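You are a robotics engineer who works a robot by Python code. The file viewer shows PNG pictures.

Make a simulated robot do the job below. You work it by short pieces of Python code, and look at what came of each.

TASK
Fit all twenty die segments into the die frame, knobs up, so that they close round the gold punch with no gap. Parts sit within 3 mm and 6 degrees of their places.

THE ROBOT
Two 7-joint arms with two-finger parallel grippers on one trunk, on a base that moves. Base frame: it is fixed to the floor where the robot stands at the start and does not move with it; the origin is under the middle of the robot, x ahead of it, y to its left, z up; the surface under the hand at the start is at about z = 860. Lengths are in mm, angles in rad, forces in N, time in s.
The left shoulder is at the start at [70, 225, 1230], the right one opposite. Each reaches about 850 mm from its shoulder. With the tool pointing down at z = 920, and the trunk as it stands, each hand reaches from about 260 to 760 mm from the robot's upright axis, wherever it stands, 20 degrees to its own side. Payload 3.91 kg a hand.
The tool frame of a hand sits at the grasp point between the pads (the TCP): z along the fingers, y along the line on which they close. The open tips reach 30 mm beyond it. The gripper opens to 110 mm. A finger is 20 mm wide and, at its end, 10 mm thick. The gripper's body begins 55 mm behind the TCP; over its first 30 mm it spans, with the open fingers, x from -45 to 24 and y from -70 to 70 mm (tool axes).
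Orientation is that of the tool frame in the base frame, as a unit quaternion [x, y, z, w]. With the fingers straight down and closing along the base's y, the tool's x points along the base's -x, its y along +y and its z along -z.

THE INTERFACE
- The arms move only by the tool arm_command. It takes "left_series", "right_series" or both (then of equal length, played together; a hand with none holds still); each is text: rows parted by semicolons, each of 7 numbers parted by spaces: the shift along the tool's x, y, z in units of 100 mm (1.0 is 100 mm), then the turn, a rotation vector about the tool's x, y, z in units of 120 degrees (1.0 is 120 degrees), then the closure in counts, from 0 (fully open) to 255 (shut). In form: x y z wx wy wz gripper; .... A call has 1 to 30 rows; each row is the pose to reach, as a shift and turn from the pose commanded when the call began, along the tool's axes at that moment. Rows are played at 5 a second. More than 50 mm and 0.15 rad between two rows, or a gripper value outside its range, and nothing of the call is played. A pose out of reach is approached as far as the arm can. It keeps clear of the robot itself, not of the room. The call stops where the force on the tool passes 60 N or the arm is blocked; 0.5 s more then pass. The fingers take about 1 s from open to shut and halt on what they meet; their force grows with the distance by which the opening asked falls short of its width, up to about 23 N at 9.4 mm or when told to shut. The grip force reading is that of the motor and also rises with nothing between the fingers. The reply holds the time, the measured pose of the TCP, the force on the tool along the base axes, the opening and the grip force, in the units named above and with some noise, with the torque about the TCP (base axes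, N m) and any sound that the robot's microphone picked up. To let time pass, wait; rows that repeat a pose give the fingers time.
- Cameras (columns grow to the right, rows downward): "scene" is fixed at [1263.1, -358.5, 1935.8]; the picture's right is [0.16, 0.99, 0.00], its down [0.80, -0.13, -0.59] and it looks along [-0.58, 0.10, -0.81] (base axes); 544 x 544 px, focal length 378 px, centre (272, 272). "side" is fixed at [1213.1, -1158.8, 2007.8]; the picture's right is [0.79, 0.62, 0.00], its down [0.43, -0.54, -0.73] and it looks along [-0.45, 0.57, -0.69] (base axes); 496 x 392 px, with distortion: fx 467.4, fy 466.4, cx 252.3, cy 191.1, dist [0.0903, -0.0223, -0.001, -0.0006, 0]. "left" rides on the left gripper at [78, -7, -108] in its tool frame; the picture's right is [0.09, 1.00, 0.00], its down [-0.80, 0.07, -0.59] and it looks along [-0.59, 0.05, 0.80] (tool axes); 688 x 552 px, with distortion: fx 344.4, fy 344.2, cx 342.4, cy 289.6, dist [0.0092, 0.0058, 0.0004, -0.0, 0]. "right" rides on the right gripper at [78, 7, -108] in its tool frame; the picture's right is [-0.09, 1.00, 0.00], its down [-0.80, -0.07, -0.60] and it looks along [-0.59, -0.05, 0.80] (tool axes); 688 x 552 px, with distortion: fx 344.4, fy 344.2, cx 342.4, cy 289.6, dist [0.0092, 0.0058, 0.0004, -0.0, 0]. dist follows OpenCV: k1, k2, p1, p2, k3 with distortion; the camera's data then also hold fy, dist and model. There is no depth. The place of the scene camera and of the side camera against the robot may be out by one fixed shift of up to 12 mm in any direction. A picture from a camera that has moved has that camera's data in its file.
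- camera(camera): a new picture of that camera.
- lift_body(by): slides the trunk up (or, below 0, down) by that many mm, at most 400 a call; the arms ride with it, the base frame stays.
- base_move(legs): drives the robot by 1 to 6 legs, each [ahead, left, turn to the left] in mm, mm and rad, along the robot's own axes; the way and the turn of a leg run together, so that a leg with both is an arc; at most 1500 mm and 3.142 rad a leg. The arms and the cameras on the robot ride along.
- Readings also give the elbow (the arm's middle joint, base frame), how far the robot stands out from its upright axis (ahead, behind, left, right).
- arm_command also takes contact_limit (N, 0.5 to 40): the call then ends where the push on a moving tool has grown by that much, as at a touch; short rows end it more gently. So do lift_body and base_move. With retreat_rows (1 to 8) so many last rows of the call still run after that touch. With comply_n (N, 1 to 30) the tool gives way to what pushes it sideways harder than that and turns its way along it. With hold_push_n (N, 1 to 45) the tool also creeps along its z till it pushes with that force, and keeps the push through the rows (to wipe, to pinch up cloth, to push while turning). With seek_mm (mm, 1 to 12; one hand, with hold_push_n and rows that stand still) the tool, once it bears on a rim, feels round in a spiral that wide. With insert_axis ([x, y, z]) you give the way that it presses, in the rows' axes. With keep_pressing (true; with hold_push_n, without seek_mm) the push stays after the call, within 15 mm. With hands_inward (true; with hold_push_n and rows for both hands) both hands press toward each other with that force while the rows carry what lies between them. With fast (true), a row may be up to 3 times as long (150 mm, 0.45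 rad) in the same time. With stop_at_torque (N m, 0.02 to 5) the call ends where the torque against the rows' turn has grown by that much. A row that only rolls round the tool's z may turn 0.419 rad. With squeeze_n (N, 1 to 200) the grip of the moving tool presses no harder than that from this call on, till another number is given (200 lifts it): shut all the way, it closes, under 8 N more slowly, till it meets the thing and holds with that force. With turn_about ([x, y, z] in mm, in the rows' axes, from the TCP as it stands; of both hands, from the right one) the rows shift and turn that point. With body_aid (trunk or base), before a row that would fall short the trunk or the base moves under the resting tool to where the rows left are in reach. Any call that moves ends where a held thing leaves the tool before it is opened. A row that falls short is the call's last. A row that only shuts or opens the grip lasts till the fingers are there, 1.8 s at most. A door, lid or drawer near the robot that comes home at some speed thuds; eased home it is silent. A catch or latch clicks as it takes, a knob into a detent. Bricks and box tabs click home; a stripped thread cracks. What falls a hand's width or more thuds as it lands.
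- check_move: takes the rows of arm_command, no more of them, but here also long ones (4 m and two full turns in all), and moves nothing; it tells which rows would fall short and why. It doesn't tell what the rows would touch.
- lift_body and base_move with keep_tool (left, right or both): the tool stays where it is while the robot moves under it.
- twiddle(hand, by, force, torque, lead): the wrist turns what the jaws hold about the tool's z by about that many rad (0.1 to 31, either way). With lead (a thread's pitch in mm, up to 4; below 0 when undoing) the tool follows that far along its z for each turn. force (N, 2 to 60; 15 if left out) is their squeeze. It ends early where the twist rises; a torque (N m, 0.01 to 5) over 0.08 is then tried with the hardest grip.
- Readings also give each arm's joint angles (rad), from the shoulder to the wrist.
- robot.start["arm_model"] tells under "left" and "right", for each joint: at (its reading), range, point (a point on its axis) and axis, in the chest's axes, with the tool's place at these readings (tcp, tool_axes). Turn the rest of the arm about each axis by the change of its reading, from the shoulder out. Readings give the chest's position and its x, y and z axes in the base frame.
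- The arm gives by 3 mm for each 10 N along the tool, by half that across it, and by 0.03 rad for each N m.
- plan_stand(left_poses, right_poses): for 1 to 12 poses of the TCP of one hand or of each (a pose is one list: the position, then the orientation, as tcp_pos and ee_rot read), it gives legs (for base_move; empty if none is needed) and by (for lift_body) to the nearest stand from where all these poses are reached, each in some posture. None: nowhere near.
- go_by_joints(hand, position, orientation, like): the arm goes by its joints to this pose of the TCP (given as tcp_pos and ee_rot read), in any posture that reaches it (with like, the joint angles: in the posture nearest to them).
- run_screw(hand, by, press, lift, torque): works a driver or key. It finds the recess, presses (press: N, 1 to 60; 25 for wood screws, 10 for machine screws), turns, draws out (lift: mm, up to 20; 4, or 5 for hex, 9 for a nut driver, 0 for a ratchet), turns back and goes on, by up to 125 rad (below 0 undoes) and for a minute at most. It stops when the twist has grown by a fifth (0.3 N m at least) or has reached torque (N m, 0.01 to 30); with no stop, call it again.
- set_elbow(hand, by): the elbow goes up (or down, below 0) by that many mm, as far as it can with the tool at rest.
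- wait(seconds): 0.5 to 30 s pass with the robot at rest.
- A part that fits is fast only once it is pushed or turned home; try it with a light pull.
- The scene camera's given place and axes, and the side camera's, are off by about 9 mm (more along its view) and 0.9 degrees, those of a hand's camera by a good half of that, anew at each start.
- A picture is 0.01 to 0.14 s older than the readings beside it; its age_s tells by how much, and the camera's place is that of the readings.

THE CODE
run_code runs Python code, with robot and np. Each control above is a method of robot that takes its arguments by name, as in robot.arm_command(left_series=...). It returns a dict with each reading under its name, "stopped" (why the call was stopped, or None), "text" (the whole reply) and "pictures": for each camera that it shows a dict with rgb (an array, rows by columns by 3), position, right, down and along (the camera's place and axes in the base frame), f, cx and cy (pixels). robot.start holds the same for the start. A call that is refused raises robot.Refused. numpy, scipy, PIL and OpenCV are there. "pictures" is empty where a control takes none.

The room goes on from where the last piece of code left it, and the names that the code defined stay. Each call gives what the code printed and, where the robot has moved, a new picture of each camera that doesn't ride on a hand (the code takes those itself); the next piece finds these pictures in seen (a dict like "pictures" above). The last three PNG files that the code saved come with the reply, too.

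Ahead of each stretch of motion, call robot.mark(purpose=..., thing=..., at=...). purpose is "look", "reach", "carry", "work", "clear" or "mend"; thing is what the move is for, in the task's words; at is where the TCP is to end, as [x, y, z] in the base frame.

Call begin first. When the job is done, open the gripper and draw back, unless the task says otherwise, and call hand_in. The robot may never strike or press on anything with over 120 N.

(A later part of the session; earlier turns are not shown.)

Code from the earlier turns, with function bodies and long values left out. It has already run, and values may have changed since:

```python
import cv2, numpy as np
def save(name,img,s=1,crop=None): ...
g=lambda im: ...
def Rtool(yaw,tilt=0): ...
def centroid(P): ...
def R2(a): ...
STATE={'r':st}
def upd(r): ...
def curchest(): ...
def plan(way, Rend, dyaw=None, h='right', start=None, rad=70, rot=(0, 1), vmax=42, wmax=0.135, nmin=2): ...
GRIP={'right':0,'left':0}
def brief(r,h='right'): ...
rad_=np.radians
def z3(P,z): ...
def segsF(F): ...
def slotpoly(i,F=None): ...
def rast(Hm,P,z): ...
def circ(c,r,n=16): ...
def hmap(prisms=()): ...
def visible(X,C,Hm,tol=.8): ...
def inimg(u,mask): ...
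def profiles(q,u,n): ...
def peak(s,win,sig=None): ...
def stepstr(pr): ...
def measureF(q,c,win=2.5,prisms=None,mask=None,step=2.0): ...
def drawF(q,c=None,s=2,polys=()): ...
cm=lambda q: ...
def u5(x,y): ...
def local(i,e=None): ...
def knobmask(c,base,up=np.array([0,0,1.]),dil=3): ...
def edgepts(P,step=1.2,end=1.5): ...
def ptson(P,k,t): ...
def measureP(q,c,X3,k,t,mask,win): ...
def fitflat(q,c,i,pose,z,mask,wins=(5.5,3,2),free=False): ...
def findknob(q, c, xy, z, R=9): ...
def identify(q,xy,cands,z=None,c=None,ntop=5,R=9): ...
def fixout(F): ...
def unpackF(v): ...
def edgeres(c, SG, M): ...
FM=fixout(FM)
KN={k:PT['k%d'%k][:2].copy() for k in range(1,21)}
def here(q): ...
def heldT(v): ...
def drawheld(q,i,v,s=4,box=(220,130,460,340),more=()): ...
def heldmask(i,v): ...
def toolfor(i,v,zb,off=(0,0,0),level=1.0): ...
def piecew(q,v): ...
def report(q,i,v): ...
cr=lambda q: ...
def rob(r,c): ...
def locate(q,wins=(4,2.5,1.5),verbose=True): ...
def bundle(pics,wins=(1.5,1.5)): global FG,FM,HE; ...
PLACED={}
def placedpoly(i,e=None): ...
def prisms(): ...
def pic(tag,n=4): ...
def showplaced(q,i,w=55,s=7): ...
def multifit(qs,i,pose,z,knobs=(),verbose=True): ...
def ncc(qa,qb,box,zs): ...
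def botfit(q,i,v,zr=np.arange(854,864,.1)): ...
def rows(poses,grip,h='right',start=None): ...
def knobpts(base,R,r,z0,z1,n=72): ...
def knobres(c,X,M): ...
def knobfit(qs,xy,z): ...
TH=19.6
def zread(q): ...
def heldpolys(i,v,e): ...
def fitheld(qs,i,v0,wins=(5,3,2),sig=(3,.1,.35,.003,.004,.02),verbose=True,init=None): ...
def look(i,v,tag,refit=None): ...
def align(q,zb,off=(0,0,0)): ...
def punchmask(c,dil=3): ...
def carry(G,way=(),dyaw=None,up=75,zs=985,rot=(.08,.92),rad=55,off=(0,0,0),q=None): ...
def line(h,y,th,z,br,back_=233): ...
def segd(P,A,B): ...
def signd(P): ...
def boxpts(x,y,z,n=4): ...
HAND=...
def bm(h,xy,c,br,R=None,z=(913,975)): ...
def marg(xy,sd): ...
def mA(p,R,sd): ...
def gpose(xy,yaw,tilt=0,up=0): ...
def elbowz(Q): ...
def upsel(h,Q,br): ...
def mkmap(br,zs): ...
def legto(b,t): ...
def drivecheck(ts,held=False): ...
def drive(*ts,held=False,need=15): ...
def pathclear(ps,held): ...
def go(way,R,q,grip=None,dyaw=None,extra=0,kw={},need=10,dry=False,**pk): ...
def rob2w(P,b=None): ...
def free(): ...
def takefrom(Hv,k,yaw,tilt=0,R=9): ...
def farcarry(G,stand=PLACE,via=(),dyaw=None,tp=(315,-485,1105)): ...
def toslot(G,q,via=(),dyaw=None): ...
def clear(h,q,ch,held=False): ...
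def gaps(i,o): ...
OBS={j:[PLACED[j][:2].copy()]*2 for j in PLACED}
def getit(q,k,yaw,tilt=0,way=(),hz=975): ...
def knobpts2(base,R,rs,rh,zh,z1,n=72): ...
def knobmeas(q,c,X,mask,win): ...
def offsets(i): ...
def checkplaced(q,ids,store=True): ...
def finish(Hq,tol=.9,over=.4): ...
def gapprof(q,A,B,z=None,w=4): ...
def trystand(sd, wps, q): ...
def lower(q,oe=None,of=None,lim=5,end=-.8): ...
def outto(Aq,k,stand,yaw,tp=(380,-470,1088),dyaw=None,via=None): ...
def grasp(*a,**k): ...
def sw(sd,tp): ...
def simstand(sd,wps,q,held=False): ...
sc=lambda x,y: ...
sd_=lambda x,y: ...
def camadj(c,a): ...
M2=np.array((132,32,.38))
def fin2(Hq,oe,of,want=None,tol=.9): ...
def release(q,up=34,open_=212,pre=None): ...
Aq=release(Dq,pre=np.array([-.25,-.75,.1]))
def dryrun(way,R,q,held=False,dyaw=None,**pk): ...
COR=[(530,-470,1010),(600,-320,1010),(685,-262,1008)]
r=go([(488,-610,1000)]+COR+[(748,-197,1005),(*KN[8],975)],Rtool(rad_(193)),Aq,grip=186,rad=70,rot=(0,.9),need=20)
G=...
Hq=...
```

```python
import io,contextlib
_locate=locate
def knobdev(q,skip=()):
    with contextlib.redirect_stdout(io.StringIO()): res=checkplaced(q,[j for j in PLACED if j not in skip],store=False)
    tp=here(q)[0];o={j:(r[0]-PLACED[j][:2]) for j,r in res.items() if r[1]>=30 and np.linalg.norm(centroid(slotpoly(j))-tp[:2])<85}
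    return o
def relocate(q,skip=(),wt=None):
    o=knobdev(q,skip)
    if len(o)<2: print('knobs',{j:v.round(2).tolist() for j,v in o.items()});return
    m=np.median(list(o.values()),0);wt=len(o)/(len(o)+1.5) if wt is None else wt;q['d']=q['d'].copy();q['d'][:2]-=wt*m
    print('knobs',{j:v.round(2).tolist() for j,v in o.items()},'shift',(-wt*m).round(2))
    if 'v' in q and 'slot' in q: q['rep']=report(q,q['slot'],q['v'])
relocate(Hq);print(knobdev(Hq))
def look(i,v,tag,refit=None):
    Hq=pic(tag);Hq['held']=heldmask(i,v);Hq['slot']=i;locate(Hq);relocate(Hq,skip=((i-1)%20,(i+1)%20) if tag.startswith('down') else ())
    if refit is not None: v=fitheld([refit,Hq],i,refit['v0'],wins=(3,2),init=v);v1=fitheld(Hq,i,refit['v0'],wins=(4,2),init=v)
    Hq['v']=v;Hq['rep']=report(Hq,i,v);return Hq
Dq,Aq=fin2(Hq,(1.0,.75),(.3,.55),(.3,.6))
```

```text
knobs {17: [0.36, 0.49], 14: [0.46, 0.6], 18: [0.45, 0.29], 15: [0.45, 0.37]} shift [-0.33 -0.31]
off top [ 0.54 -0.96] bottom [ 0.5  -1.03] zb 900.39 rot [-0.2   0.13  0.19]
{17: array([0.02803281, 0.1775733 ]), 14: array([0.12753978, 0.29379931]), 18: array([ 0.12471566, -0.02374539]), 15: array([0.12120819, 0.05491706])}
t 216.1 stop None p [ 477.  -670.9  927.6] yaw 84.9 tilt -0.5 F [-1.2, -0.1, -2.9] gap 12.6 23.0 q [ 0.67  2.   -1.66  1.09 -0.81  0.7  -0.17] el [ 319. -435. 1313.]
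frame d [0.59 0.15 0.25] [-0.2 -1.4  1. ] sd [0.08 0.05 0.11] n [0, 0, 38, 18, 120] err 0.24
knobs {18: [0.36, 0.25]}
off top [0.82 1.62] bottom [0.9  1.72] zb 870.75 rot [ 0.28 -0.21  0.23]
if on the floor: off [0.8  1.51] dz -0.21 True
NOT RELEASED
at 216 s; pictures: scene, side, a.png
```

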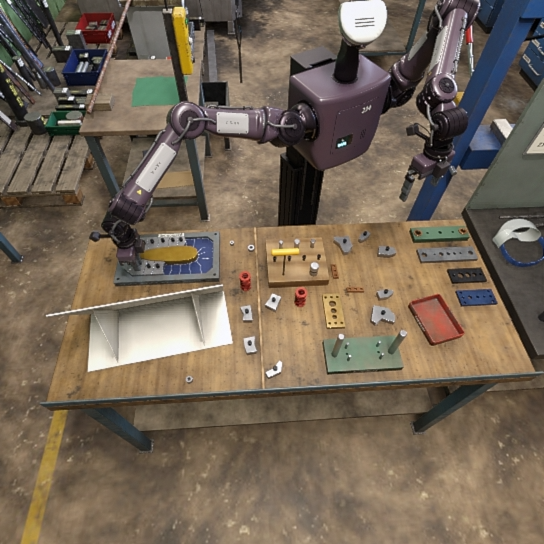

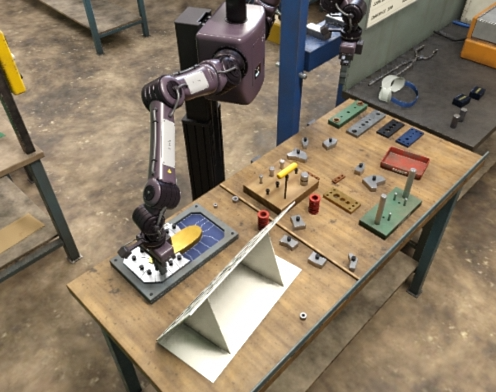

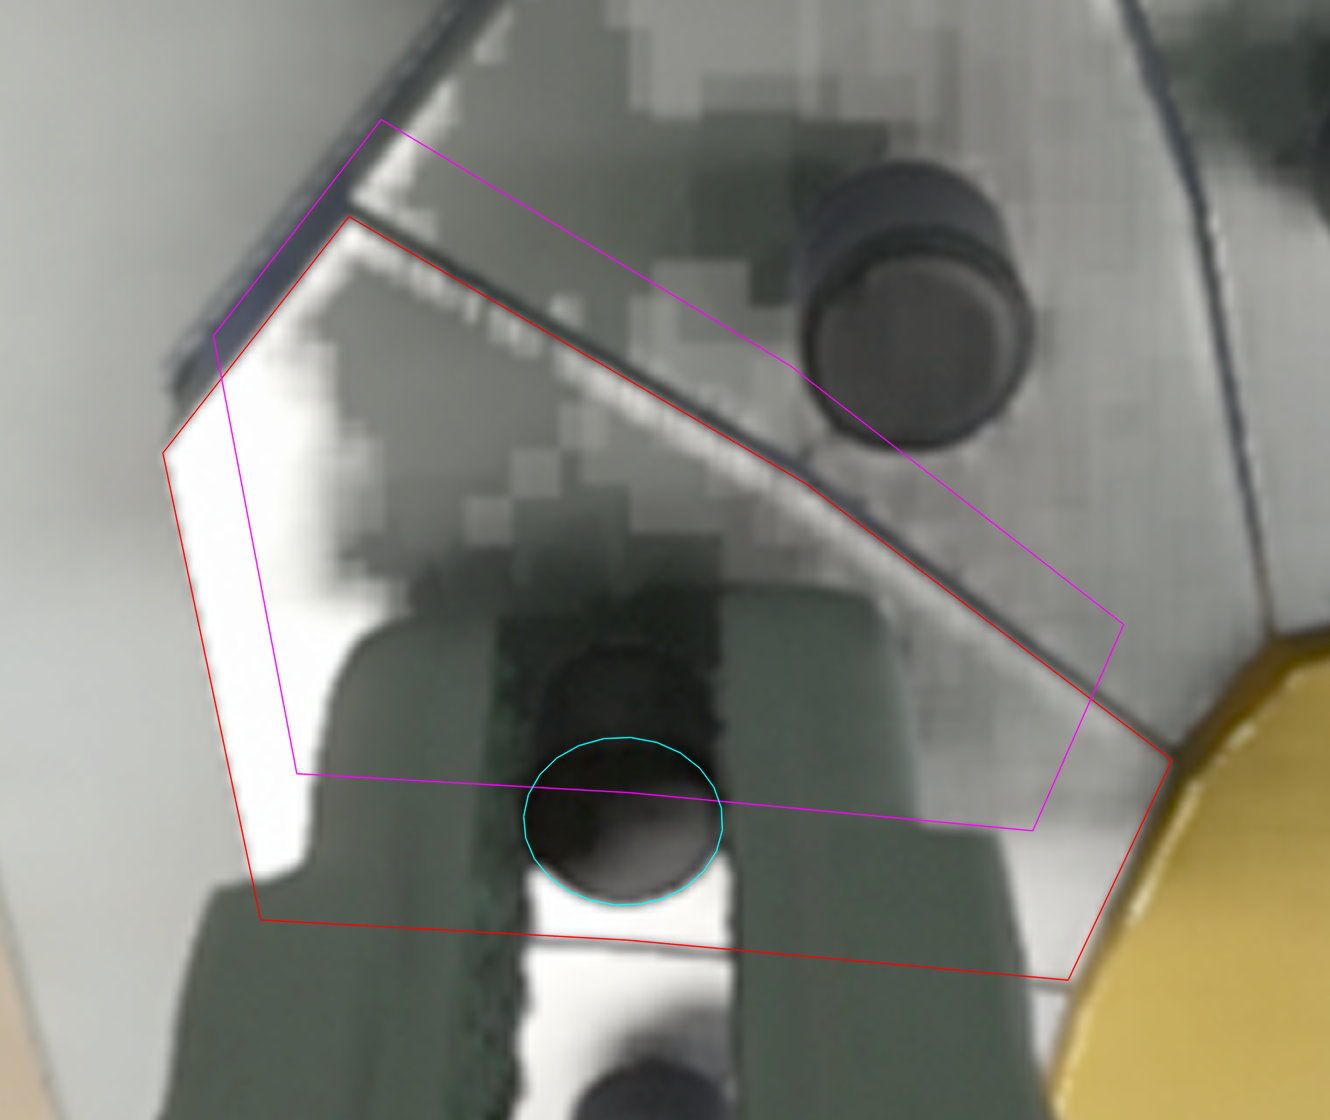

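```python
Dq['offf']=Dq['offf']-[.3,.25]
def release(q,up=34,open_=212,pre=None):
    i=q['slot'];p,R=here(q);robot.mark(purpose='clear',thing='die segment',at=(p+[0,0,up]).round(1).tolist());o=np.r_[q['offf'],q['rep'][2][2]];p1=p if pre is None else p+pre
    ps=[(p1,R)]+[(p1+[0,0,z],R) for z in (5,17,29,up)];gs=[open_]*5
    if pre is not None: ps=[(p1,R)]+ps;gs=[255]+gs;o[:2]+=pre[:2]
    r=upd(robot.arm_command(right_series=rows(ps,np.array(gs),start=(p,R))));GRIP['right']=open_;brief(r);PLACED[i]=o;OBS[i]=[o[:2].copy()]*(2 if pre is None else 1)
    q2=pic('after%d'%i);locate(q2);relocate(q2,skip=(i,(i-1)%20,(i+1)%20));checkplaced(q2,[i]);checkplaced(q2,[j for j in((i-1)%20,(i+1)%20) if j in PLACED],store=False)
    for L,j in((i,(i-1)%20),((i+1)%20,(i+1)%20)):
        if j in PLACED: print('seam',L,gapprof(q2,FM['OUT'][L],FM['KI'][L],w=3),gapprof(q2,FM['KI'][L],FM['IN'][L],w=3))
    save('a.png',np.hstack([showplaced(q2,i),cv2.resize(g(q2['rgb'][110:330,230:450]),(770,770),interpolation=cv2.INTER_CUBIC)]))
    return q2
Aq=release(Dq)
```

```text
t 217.9 stop None p [ 476.9 -670.1  961.2] yaw 84.9 tilt -0.7 F [0.1, 0.0, 0.6] gap 18.6 0.1 q [ 0.6   2.06 -1.56  1.11 -0.87  0.74 -0.2 ] el [ 318. -431. 1333.]
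frame d [-1.03 -0.1  -0.14] [-0.2 -0.8  0. ] sd [0.09 0.07 0.12] n [3, 0, 63, 21, 149] err 0.27
knobs {14: [0.28, 0.36], 18: [0.39, 0.17]} shift [-0.19 -0.15]
placed 16 knob [0.52 1.04] n 44 e 0.07 | outline [0.71 1.07] turn 0.21 err 0.08 vis 0.70 -> [0.54 1.19]
placed 15 knob [0.38 1.57] n 46 e 0.11 | outline [4.48 0.85] turn 0.66 err 0.24 vis 0.18 -> [0.3  1.45]
placed 17 knob [0.89 0.45] n 44 e 0.11 | outline [0.93 0.5 ] turn 0.18 err 0.15 vis 0.96 -> [0.87 0.31]
seam 16 (0.35, -1.07, 0.66, 10, [-0.24, -0.97]) (0.51, -0.97, 0.77, 5, [-0.29, -0.96])
seam 17 (0.73, -1.11, 0.84, 25, [-0.67, -0.74]) (1.02, -0.8, 0.78, 25, [-0.75, -0.66])
at 218 s; pictures: scene, side, a.png
```

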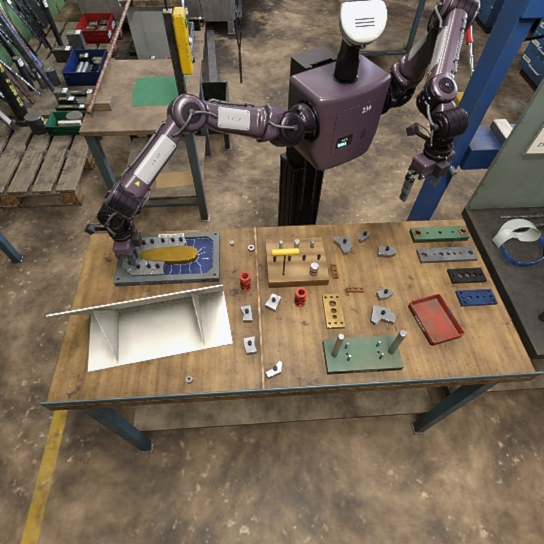

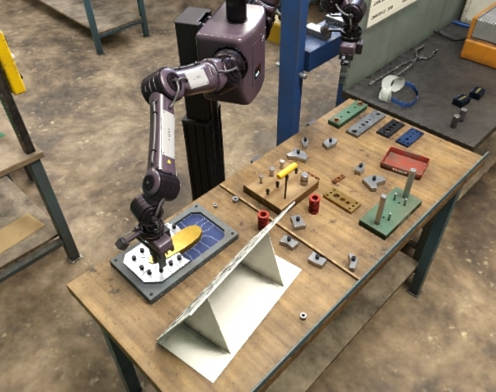

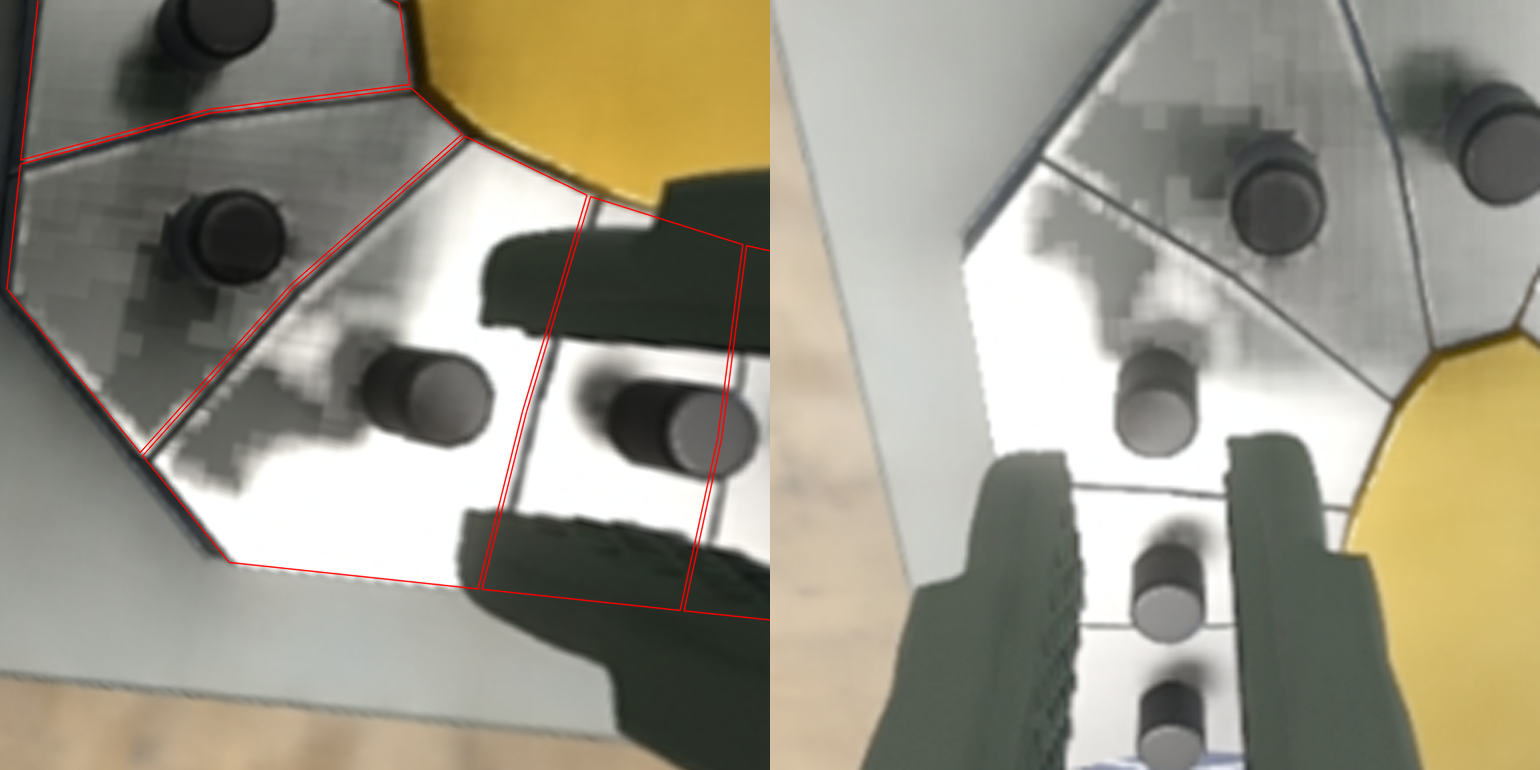

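```python
for sd in [(-35,-20,.9),(0,0,1.0),(30,-30,1.05),(40,0,1.05),(70,0,1.1),(70,-40,1.1),(100,-40,1.2),(40,0,.9)]:
    sd=np.array(sd,float);W=[sw(sd,(345,-420,1088))+[85+np.degrees(sd[2]-.38)-45],(*KN[12],1000,54),(*KN[12],913,54)]
    print(sd,(R2(-sd[2])@(KN[12]-sd[:2])).round(),np.round(W[0]),trystand(sd,W,Aq)[:70],simstand(sd,W,Aq))
```

```text
[-35.  -20.    0.9] [ 417. -289.] [ 508.  -11. 1088.   70.] ok ([((136, 'pins', 'hand'), 0), ((144, 'pins', 'hand'), 0)], array([-0.87,  2.31,  0.45,  2.04, -0.88,  0.17,  2.54]))
[0. 0. 1.] [ 350. -310.] [ 540.   63. 1088.   76.] ok ([((172, 'pins', 'hand'), 0), ((144, 'pins', 'hand'), 0)], array([-0.68,  2.1 ,  0.28,  2.25, -0.96,  0.05,  2.58]))
[ 30.   -30.     1.05] [ 345. -286.] [ 566.   60. 1088.   78.] ok ([((172, 'pins', 'hand'), 0), ((144, 'pins', 'hand'), 0)], array([-0.74,  2.17,  0.34,  2.29, -0.93,  0.04,  2.73]))
[40.    0.    1.05] [ 314. -293.] [ 576.   90. 1088.   78.] ok ([((178, 'pins', 'hand'), 0), ((144, 'pins', 'hand'), 0)], array([-0.64,  2.06,  0.25,  2.38, -0.98, -0.03,  2.7 ]))
[70.   0.   1.1] [ 286. -281.] [ 601.  117. 1088.   81.] ort: row 2 (row 2: joint 4, 5 at its end (1 is at the shoulder); short ([((182, 'pins', 'hand'), 14), ((143, 'T', 'elbow'), 0)], array([-1.15,  1.75,  0.87,  2.45, -1.33, -0.17,  2.74]))
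[ 70.  -40.    1.1] [ 321. -263.] [ 601.   77. 1088.   81.] ok ([((177, 'pins', 'hand'), 0), ((144, 'pins', 'hand'), 0)], array([-0.76,  2.21,  0.37,  2.38, -0.92, -0.01,  2.89]))
[100.  -40.    1.2] [ 283. -266.] [ 616.  129. 1088.   87.] ort: row 2, 3 (row 2: joint 4, 5 at its end (1 is at the shoulder); sh ([((187, 'pins', 'hand'), 22), ((144, 'pins', 'hand'), 0)], array([-1.15,  1.82,  0.86,  2.48, -1.3 , -0.17,  2.92]))
[40.   0.   0.9] [ 355. -242.] [ 583.    9. 1088.   70.] ok ([((145, 'pin4', 'hand'), 0), ((144, 'pins', 'hand'), 0)], array([-0.84,  2.34,  0.47,  2.28, -0.87,  0.06,  2.75]))
at 218 s; pictures: scene, side
```

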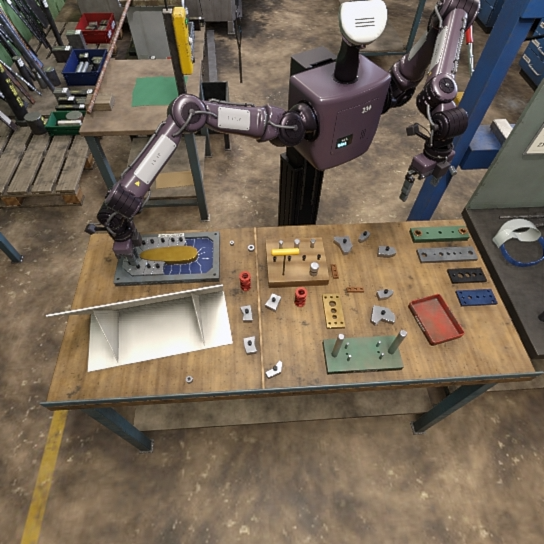

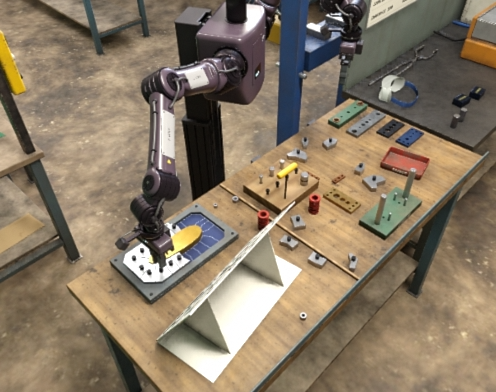

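```python
S12=np.array((-25,0,1.12));W=[sw(S12,(315,-420,1088))+[85+np.degrees(S12[2]-.38)-45],(*KN[12],1000,54),(*KN[12],913,54)]
print(np.round(W[0]),trystand(S12,W,Aq)[:70],simstand(S12,W,Aq))
q=outto(Aq,12,S12,54,tp=(315,-420,1088))
if q is not None:
    G=getit(q,12,54)
    if G is not None: save('a.png',drawheld(G,13,G['v']))
```

```text
[ 490.  101. 1088.   82.] ok ([((179, 'pins', 'hand'), 0), ((144, 'pins', 'hand'), 0)], array([ 0.08,  1.66, -0.34,  2.22, -1.31, -0.08,  2.37]))
rows 14 clear (25, 'T', 'hand') q7 end 1.85
t 221.5 stop None p [ 580.4 -239.7 1089.1] yaw 33.4 tilt -0.0 F [0.2, 0.3, -0.1] gap 29.9 0.0 q [ 0.34  2.27 -0.3   2.22 -1.22  0.57  1.89] el [ 325. -383. 1415.]
drive clearance {'left': (130, 'screen', 'hand', 1170), 'right': (26, 'T', 'hand', 1059)} edge 240
t 224.0 stop None p [ 492.8  103.9 1087.2] yaw 76.4 tilt -0.1 F [-0.3, 0.3, -0.2] gap 29.9 0.0 q [ 0.33  2.27 -0.31  2.22 -1.22  0.57  1.89] el [ 401. -173. 1416.]
[-26.5, 0.1, 1.126]
knob [451.5 125.6] [(13, 314, 0.2, 3.2), (8, 33, 0.63, 1.7), (13, 141, 0.69, 2.0), (13, 126, 0.78, 1.9), (7, 217, 0.88, 1.5)] inset 0.37 err 0.18 vis 1.00 knob local [0.  0.2]
rows 7 clear (143, 'pins', 'hand') q7 end 2.41
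t 226.3 stop None p [447.9 125.2 913.9] yaw 54.1 tilt 0.0 F [0.7, -0.5, 0.9] gap 12.5 22.7 q [-0.14  1.87 -0.24  2.25 -1.09  0.    2.42] el [ 481. -129. 1313.]
prior [ 0.   -0.2  35.06] [   0.      0.02 -100.56]
held xyz [-1.72 -0.12 35.13] rx ry th [   0.02    0.03 -100.03] ins [0.35] n [62, 17, 19] err [0.18] knob near/far px [(nan, -0.08)]
at 226 s; pictures: scene, side, a.png
```

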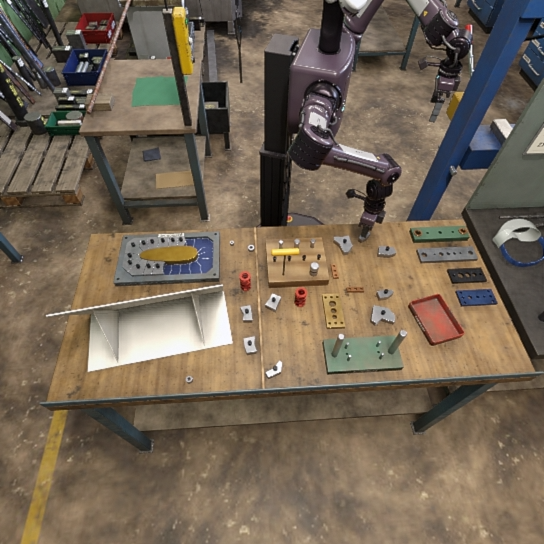

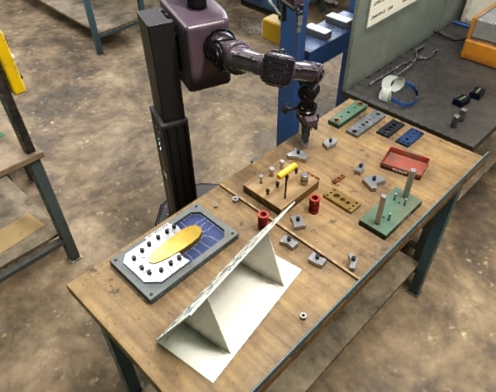

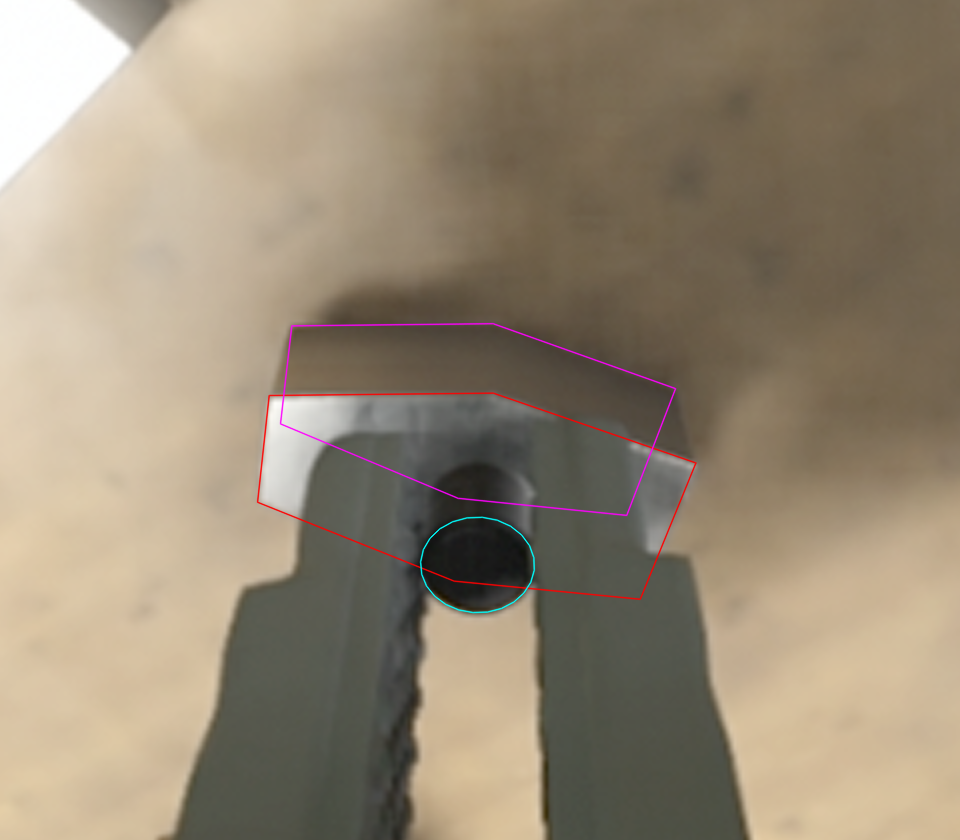

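```python
Hq=farcarry(G,stand=M2,tp=(290,-455,1112))
if Hq is not None: save('a.png',drawheld(Hq,13,Hq['v'])); checkplaced(Hq,[14,15],store=False);offsets(13)
```

```text
rows 8 clear (148, 'pins', 'hand') q7 end 1.43
t 228.4 stop None p [ 509.5   65.9 1112.6] yaw 94.1 tilt 0.1 F [0.0, 0.6, -1.7] gap 12.2 23.6 q [ 0.45  2.4  -0.45  2.2  -1.19  0.66  1.44] el [ 364. -192. 1433.]
drive clearance {'left': (130, 'screen', 'hand', 1169), 'right': (25, 'T', 'held', 1058)} edge 238
t 230.9 stop None p [ 569.9 -279.7 1114.7] yaw 51.4 tilt -0.0 F [0.1, -0.7, -2.3] gap 12.2 22.9 q [ 0.45  2.4  -0.45  2.2  -1.19  0.66  1.44] el [ 288. -375. 1435.]
[132.7, 33.0, 0.388]
rows 11 clear (27, 'T', 'held') q7 end -0.14
t 233.5 stop None p [ 488.1 -584.2  955.7] yaw 100.3 tilt 0.1 F [-0.2, 0.8, -1.9] gap 12.2 22.8 q [ 0.61  2.24 -1.49  1.56 -0.81  0.53 -0.23] el [ 282. -416. 1372.]
frame d [0.65 0.29 0.08] [-0.  -0.3 -0. ] sd [0.07 0.11 0.1 ] n [26, 1, 114, 0, 99] err 0.22
knobs {14: [-0.01, 0.23], 15: [-0.03, 0.15]} shift [ 0.01 -0.11]
held xyz [-1.87 -0.14 35.22] rx ry th [   0.      0.02 -100.05] ins [0.28 0.59] n [62, 15, 19] err [0.23, 0.3] knob near/far px [(nan, 0.04), (nan, -0.03)]
held xyz [-1.92 -0.18 35.19] rx ry th [  -0.      0.01 -100.16] ins [0.56] n [63, 50, 19] err [0.24] knob near/far px [(nan, 0.1)]
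off top [-0.07 -1.57] bottom [ 0.   -1.67] zb 901.46 rot [-0.3  -0.2   0.28]
placed 14 knob [0.25 1.72] n 38 e 0.26 | outline [0.41 1.8 ] turn 0.18 err 0.18 vis 0.61 -> [0.25 1.6 ]
placed 15 knob [0.28 1.49] n 44 e 0.23 | outline [0.6  1.37] turn 0.25 err 0.08 vis 0.86 -> [0.3  1.45]
entry [0.2  1.07] -0.11 {'rim': 0.95, 14: 0.44, 'punch': 0.84}
final [0.06 0.79] -0.07 {'rim': 1.06, 14: 0.12, 'punch': 0.76}
at 233 s; pictures: scene, side, a.png
```

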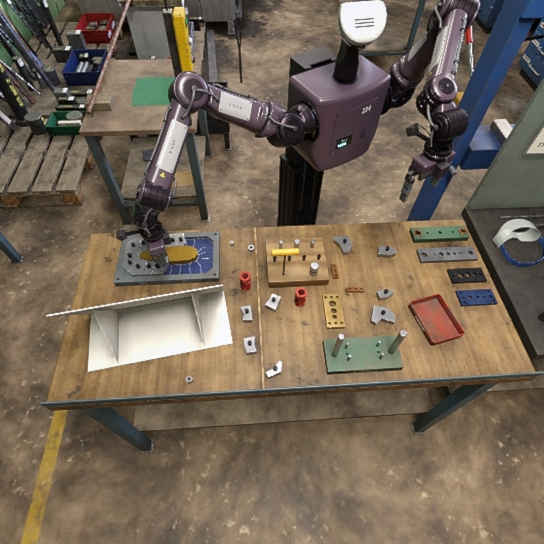

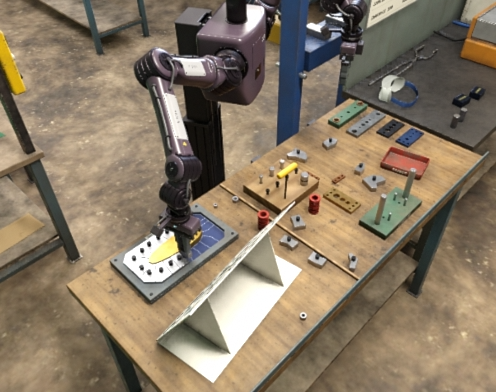

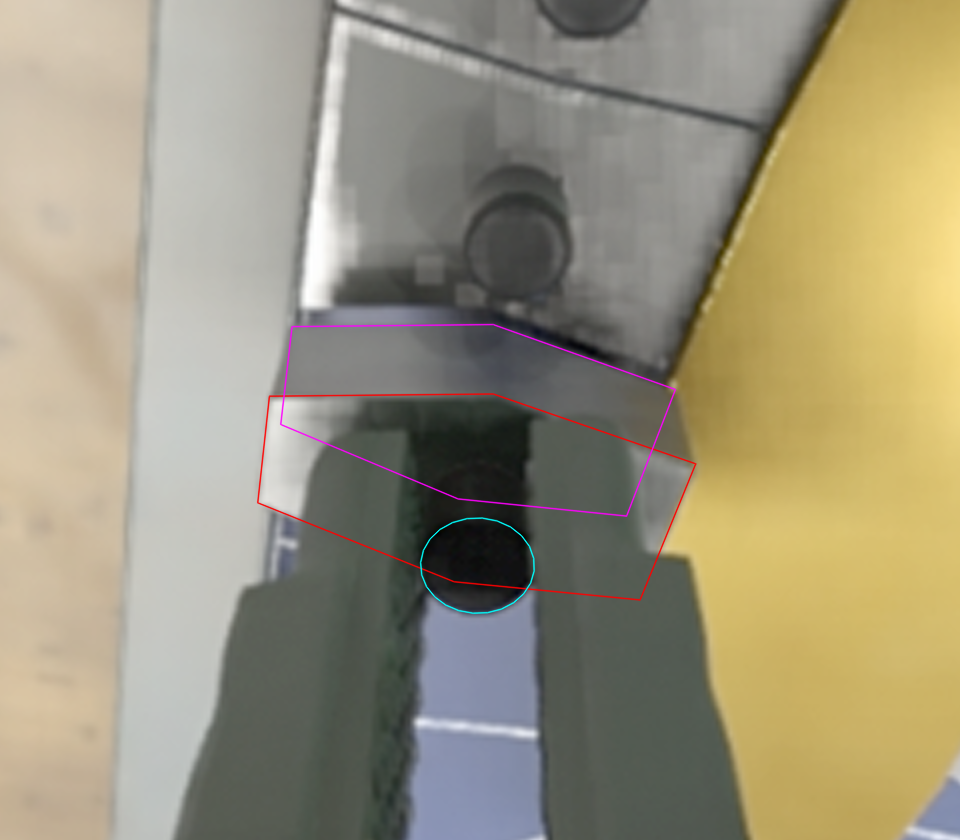

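```python
def lower(q,oe=None,of=None,lim=5,end=-.8,om=None):
    i,v=q['slot'],q['v'];zf=FM['Z'][0];zb=q['rep'][1]
    if oe is None: oe,of=offsets(i)
    om=of if om is None else np.r_[om,0][:3]
    zs=[zb-(.4 if zb>896 else 0)]+([zb-1.2] if zb<898.5 else [])+[z for z in (905,901,897,893.5,890,887.5,885,881.5,877,zf+2.5,zf+.4,zf+end) if z<zb-1.8]
    o=lambda z:np.array([np.interp(z,[zf+.4,877,884.9,887.6],[of[k],om[k],om[k],oe[k]]) for k in range(3)])
    r=upd(robot.arm_command(right_series=rows([toolfor(i,v,z,o(z)) for z in zs],255,start=here(q)),contact_limit=lim));brief(r)
    D=look(i,v,'down%d'%i);B,zb,w=D['rep'];c=cm(D);P,Rw=piecew(D,v);d=P-c['position'];Pf=P+d*(zf+TH-P[2])/d[2]
    D['offf']=Pf[:2]-centroid(slotpoly(i));D['of']=of;D['seated']=abs(zb-zf)<1.7;print('if on the floor: off',D['offf'].round(2),'dz %.2f'%(zb-zf),D['seated']);return D
def fin2(Hq,oe,of,want=None,tol=.9,om=None,lim=5):
    i=Hq['slot'];oe=np.r_[oe,0][:3];of=np.r_[of,0][:3];want=of[:2] if want is None else np.array(want);Dq=lower(Hq,oe,of,lim=lim,om=om)
    if Dq['seated'] and np.linalg.norm(Dq['offf']-want)<tol: return Dq,release(Dq)
    save('a.png',drawheld(Dq,i,Dq['v'],7,(250,150,440,310)));print('NOT RELEASED');return Dq,None
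Dq,Aq=fin2(Hq,(.7,2.0),(0,-.6),(0,.3),om=(.25,1.3),lim=7)
```

```text
t 235.8 stop None p [ 489.  -581.7  924.9] yaw 99.7 tilt -0.6 F [0.4, -0.2, -0.4] gap 12.2 23.1 q [ 0.63  2.17 -1.55  1.53 -0.77  0.51 -0.2 ] el [ 298. -422. 1354.]
frame d [ 0.49  0.12 -0.77] [-0.5 -1.5  0.5] sd [0.06 0.09 0.08] n [14, 0, 100, 0, 81] err 0.31
knobs {15: [0.07, -0.1]}
off top [0.35 0.36] bottom [0.27 0.53] zb 871.20 rot [ 0.48  0.24 -0.27]
if on the floor: off [0.34 0.51] dz 0.25 True
t 237.4 stop None p [ 488.4 -582.6  960. ] yaw 99.7 tilt -0.6 F [0.0, -0.7, -0.3] gap 18.1 0.0 q [ 0.6   2.24 -1.48  1.56 -0.82  0.55 -0.22] el [ 285. -415. 1374.]
frame d [ 0.35 -0.74 -0.46] [-1.2 -1.   0.7] sd [0.07 0.11 0.1 ] n [48, 9, 127, 4, 100] err 0.25
knobs {15: [-0.12, -0.13]}
placed 13 knob [0.23 0.67] n 46 e 0.12 | outline [0.52 0.79] turn -0.48 err 0.15 vis 0.65 -> [0.35 0.58]
placed 14 knob [0.26 0.88] n 45 e 0.15 | outline [0.23 0.44] turn -0.23 err 0.11 vis 0.79 -> [0.25 1.6 ]
seam 14 (0.46, -0.85, 0.63, 25, [0.1, -1.0]) (0.76, -0.84, 0.67, 20, [-0.27, -0.96])
at 237 s; pictures: scene, side, a.png
```

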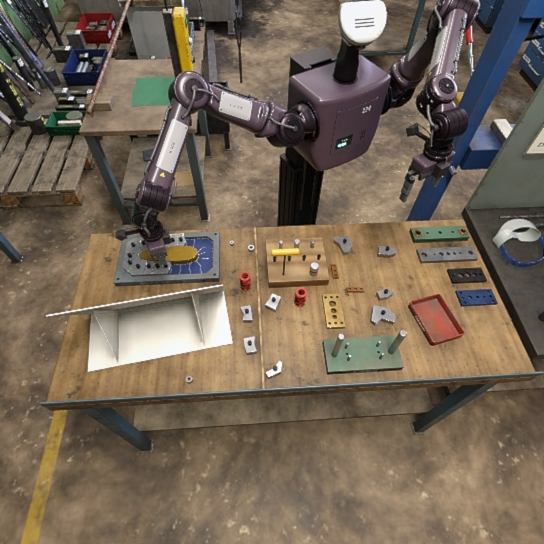

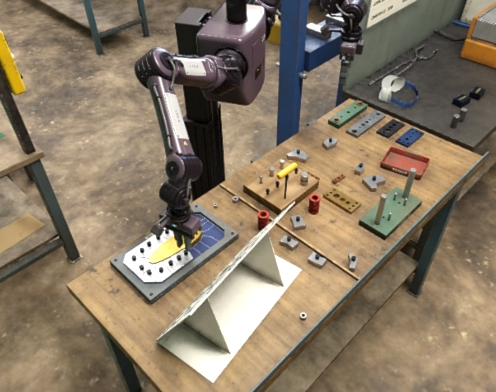

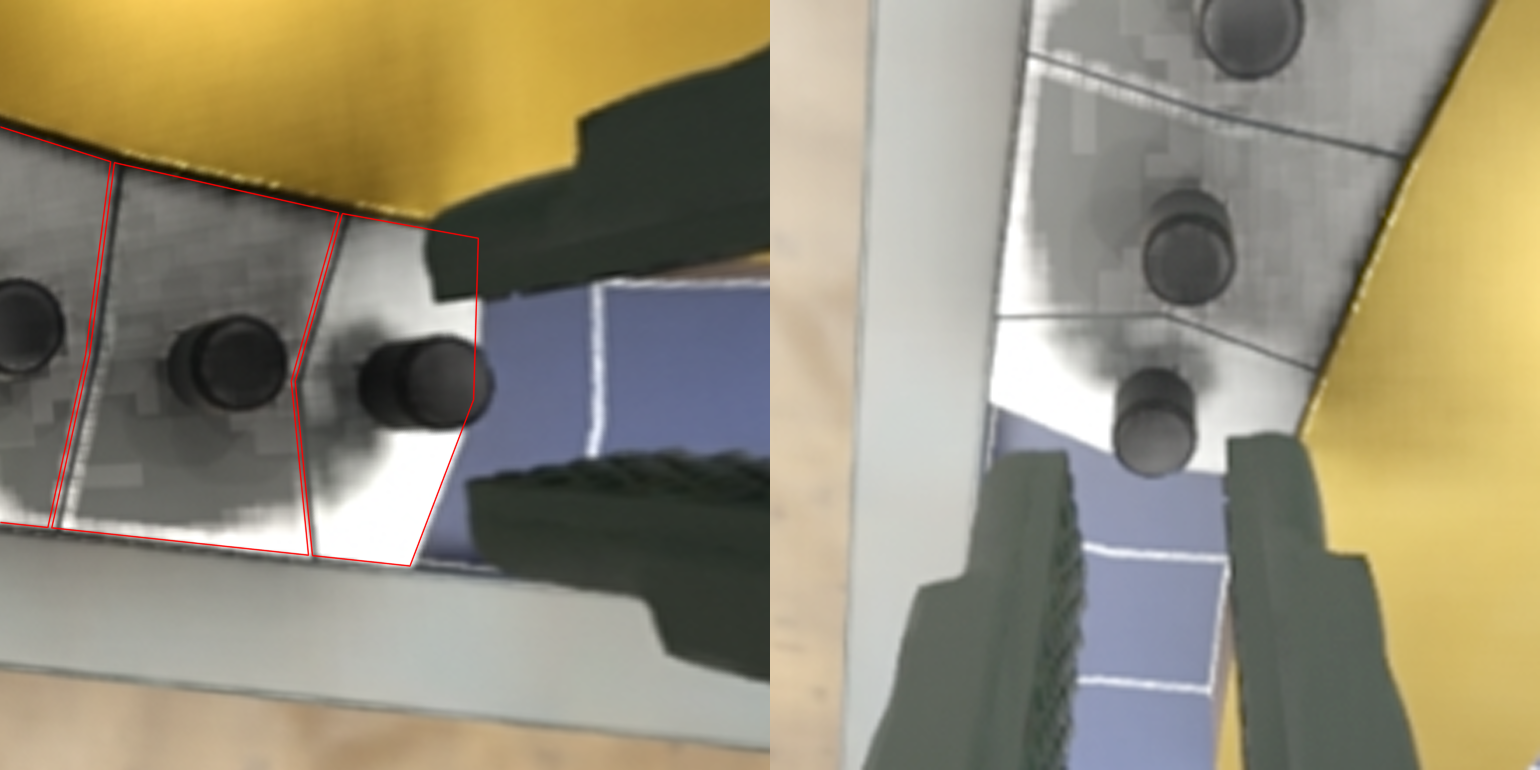

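```python
PLACED[14]=np.array([.25,.85,-.003]);OBS[14]=[PLACED[14][:2].copy()];PLACED[15][:2]=(.25,1.35)
b=np.array(STATE['r']['robot x, y, heading'])
for k in (5,4):
  for yaw in (245,270,295):
    for tl in (0,-6,-12):
        W=[(530,-470,1010,130),(600,-300,1100,180),(*(KN[k]+[0,45]),1020,yaw,tl),(*gpose(KN[k],yaw,tl,60)[0],yaw,tl),(*gpose(KN[k],yaw,tl)[0],yaw,tl)]
        o,qq=simstand(b,W,Aq);print(k,yaw,tl,[a[0] for a in o[2:]],qq[6])
print(np.unique(HAND.round(),axis=0)[::12].tolist())
```

```text
5 245 0 [(19, 'sign', 'j6'), (3, 'sign', 'j6')] -1.79
5 245 -6 [(37, 'sign', 'j6'), (24, 'sign', 'j6')] -1.77
5 245 -12 [(56, 'sign', 'j6'), (46, 'sign', 'j6')] -1.89
5 270 0 [(7, 'sign', 'hand'), (4, 'sign', 'j6')] -2.16
5 270 -6 [(19, 'sign', 'hand'), (19, 'sign', 'j6')] -2.18
5 270 -12 [(33, 'sign', 'hand'), (35, 'sign', 'hand')] -2.24
5 295 0 [(18, 'sign', 'hand'), (5, 'sign', 'j6')] -2.52
5 295 -6 [(15, 'sign', 'hand'), (11, 'sign', 'j6')] -2.58
5 295 -12 [(15, 'sign', 'hand'), (18, 'sign', 'hand')] -2.61
4 245 0 [(-3, 'sign', 'hand'), (-3, 'sign', 'hand')] -1.87
4 245 -6 [(7, 'sign', 'hand'), (8, 'sign', 'hand')] -1.81
4 245 -12 [(20, 'sign', 'hand'), (22, 'sign', 'hand')] -1.77
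4 270 0 [(10, 'sign', 'hand'), (9, 'sign', 'hand')] -2.26
4 270 -6 [(19, 'sign', 'hand'), (20, 'sign', 'hand')] -2.2
4 270 -12 [(28, 'sign', 'hand'), (29, 'sign', 'hand')] -2.18
4 295 0 [(5, 'sign', 'hand'), (-2, 'sign', 'hand')] -2.64
4 295 -6 [(13, 'sign', 'hand'), (4, 'sign', 'hand')] -2.63
4 295 -12 [(22, 'sign', 'hand'), (12, 'sign', 'hand')] -2.6
[[-45.0, -70.0, -85.0], [-45.0, -43.0, -125.0], [-45.0, 0.0, -125.0], [-45.0, 23.0, -75.0], [-45.0, 65.0, -112.0], [-22.0, -47.0, -75.0], [-22.0, 23.0, -75.0], [-15.0, -65.0, -112.0], [-15.0, 0.0, -112.0], [-15.0, 65.0, -112.0], [-10.0, -10.0, -27.0], [-10.0, 20.0, -27.0], [-3.0, -20.0, -27.0], [-3.0, 10.0, -27.0], [1.0, -70.0, -75.0], [1.0, 0.0, -75.0], [1.0, 70.0, -75.0], [3.0, -10.0, -27.0], [3.0, 20.0, -27.0], [10.0, -20.0, -27.0], [10.0, 10.0, -27.0], [15.0, -65.0, -112.0], [15.0, 0.0, -112.0], [15.0, 65.0, -112.0], [24.0, -23.0, -75.0], [24.0, 47.0, -75.0], [45.0, -43.0, -112.0], [45.0, -13.0, -95.0], [45.0, 22.0, -112.0], [45.0, 43.0, -85.0], [72.0, -1.0, -112.0], [98.0, -25.0, -112.0], [98.0, 23.0, -112.0]]
at 237 s; pictures: none, as the robot has not moved
```

```python
ph,Rh=gpose(KN[5],250,-12,62)
for way in ([(500,-555,1000)]+COR+[(775,-275,1005),(805,-315,992),ph],[(500,-555,1000)]+COR+[(780,-262,1005),(808,-305,992),ph],[(500,-555,1000),(535,-450,1010),(600,-315,1010),(690,-255,1008),(790,-270,1005),ph]):
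    for rot in ((0,.9),(0,.8),(0,1)):
        print(rot,dryrun(way,Rh,Aq,rad=70,rot=rot))
```

```text
(0, 0.9) (23, (29, 'sign', 'hand'), np.float64(-1.98))
(0, 0.8) (24, (26, 'sign', 'hand'), np.float64(-1.98))
(0, 1) (21, (28, 'sign', 'hand'), np.float64(-1.91))
(0, 0.9) (23, (28, 'sign', 'hand'), np.float64(-2.0))
(0, 0.8) (24, (26, 'sign', 'hand'), np.float64(-2.0))
(0, 1) (21, (28, 'sign', 'hand'), np.float64(-1.94))
(0, 0.9) (23, (30, 'T', 'hand'), np.float64(-1.98))
(0, 0.8) (24, (28, 'sign', 'hand'), np.float64(-1.98))
(0, 1) (21, (31, 'T', 'hand'), np.float64(-1.91))
at 237 s; pictures: none, as the robot has not moved
```

```python
robot.mark(purpose='reach',thing='die segment',at=gpose(KN[5],250,-12)[0].round(1).tolist())
r=go([(500,-555,1000),(535,-450,1010),(600,-315,1010),(690,-255,1008),(790,-270,1005),ph],Rh,Aq,grip=186,rad=70,rot=(0,.96),need=20)
if r is not None:
    Hv=pic('hover5');a=identify(Hv,KN[5],free());print(clear('right',STATE['r']['right_joint angles'],curchest()),a['pose']);save('a.png',g(Hv['rgb']));save('id.png',a['im'])
    go([gpose(a['pose'][:2],250,-12)[0]],Rh,Hv,dry=True)
```

```text
rows 22 clear (26, 'sign', 'hand') q7 end -1.95
t 242.6 stop None p [ 805.6 -338.   976.8] yaw -109.6 tilt -11.9 F [0.1, 0.1, -0.2] gap 30.3 0.1 q [-0.93  2.43  0.03  1.14 -0.92  0.74 -2.15] el [ 537. -261. 1350.]
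knob [ 804.8 -342.5] [(12, 190, 0.1, 3.6), (11, 362, 0.72, 2.2), (11, 183, 0.79, 2.6), (5, 17, 0.84, 2.0), (12, 9, 0.85, 2.1)] inset 0.27 err 0.10 vis 0.93 knob local [-0.1  0. ]
(55, 'sign', 'hand', 945) [ 804.75213539 -342.43520513    3.3111033 ]
rows 3 clear (46, 'sign', 'j6') q7 end -2.08
NOT RUN every row is in reach
at 243 s; pictures: scene, side, a.png, id.png
```

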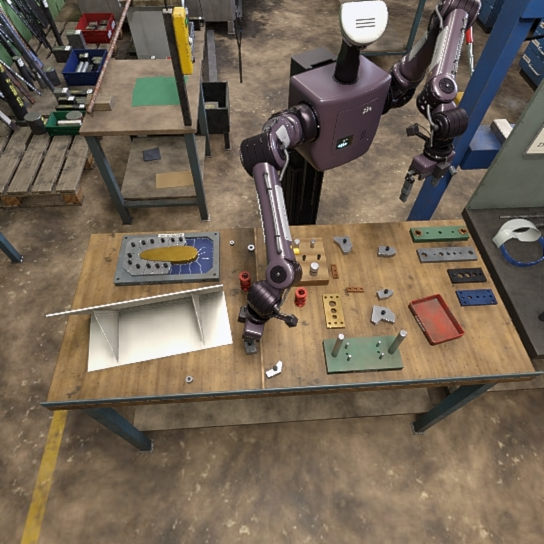

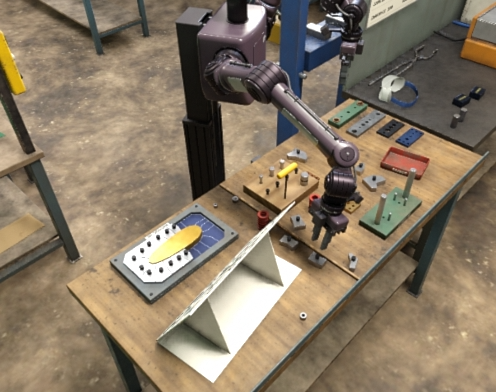

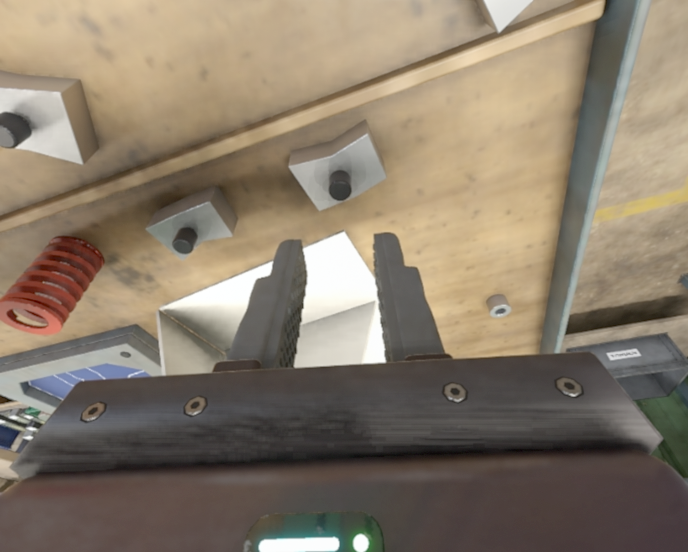

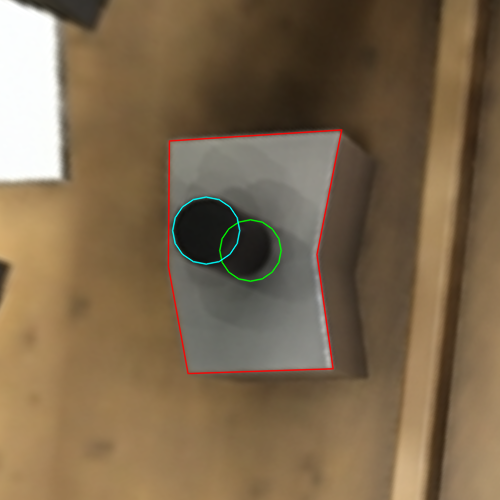

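```python
G=takefrom(Hv,5,250,-12)
if G is not None: save('a.png',drawheld(G,12,G['v']));print(clear('right',STATE['r']['right_joint angles'],curchest()))
```

```text
knob [ 804.8 -342.5] [(12, 190, 0.1, 3.6), (11, 362, 0.72, 2.2), (11, 183, 0.79, 2.6), (5, 17, 0.84, 2.0), (12, 9, 0.85, 2.1)] inset 0.27 err 0.10 vis 0.93 knob local [-0.1  0. ]
rows 5 clear (46, 'sign', 'j6') q7 end -2.08
t 244.7 stop None p [ 806.1 -337.1  915.1] yaw -110.3 tilt -12.5 F [-0.7, -1.1, 0.3] gap 12.5 23.5 q [-1.1   2.41  0.09  1.09 -0.82  0.68 -2.06] el [ 549. -259. 1316.]
prior [ 2.12 -0.2  36.78] [  0.    12.45 -60.01]
held xyz [ 2.14 -0.18 36.86] rx ry th [  0.03  12.42 -59.81] ins [0.2] n [115, 41, 21] err [0.23] knob near/far px [(nan, 0.04)]
(49, 'sign', 'j6', 884)
at 245 s; pictures: scene, side, a.png
```

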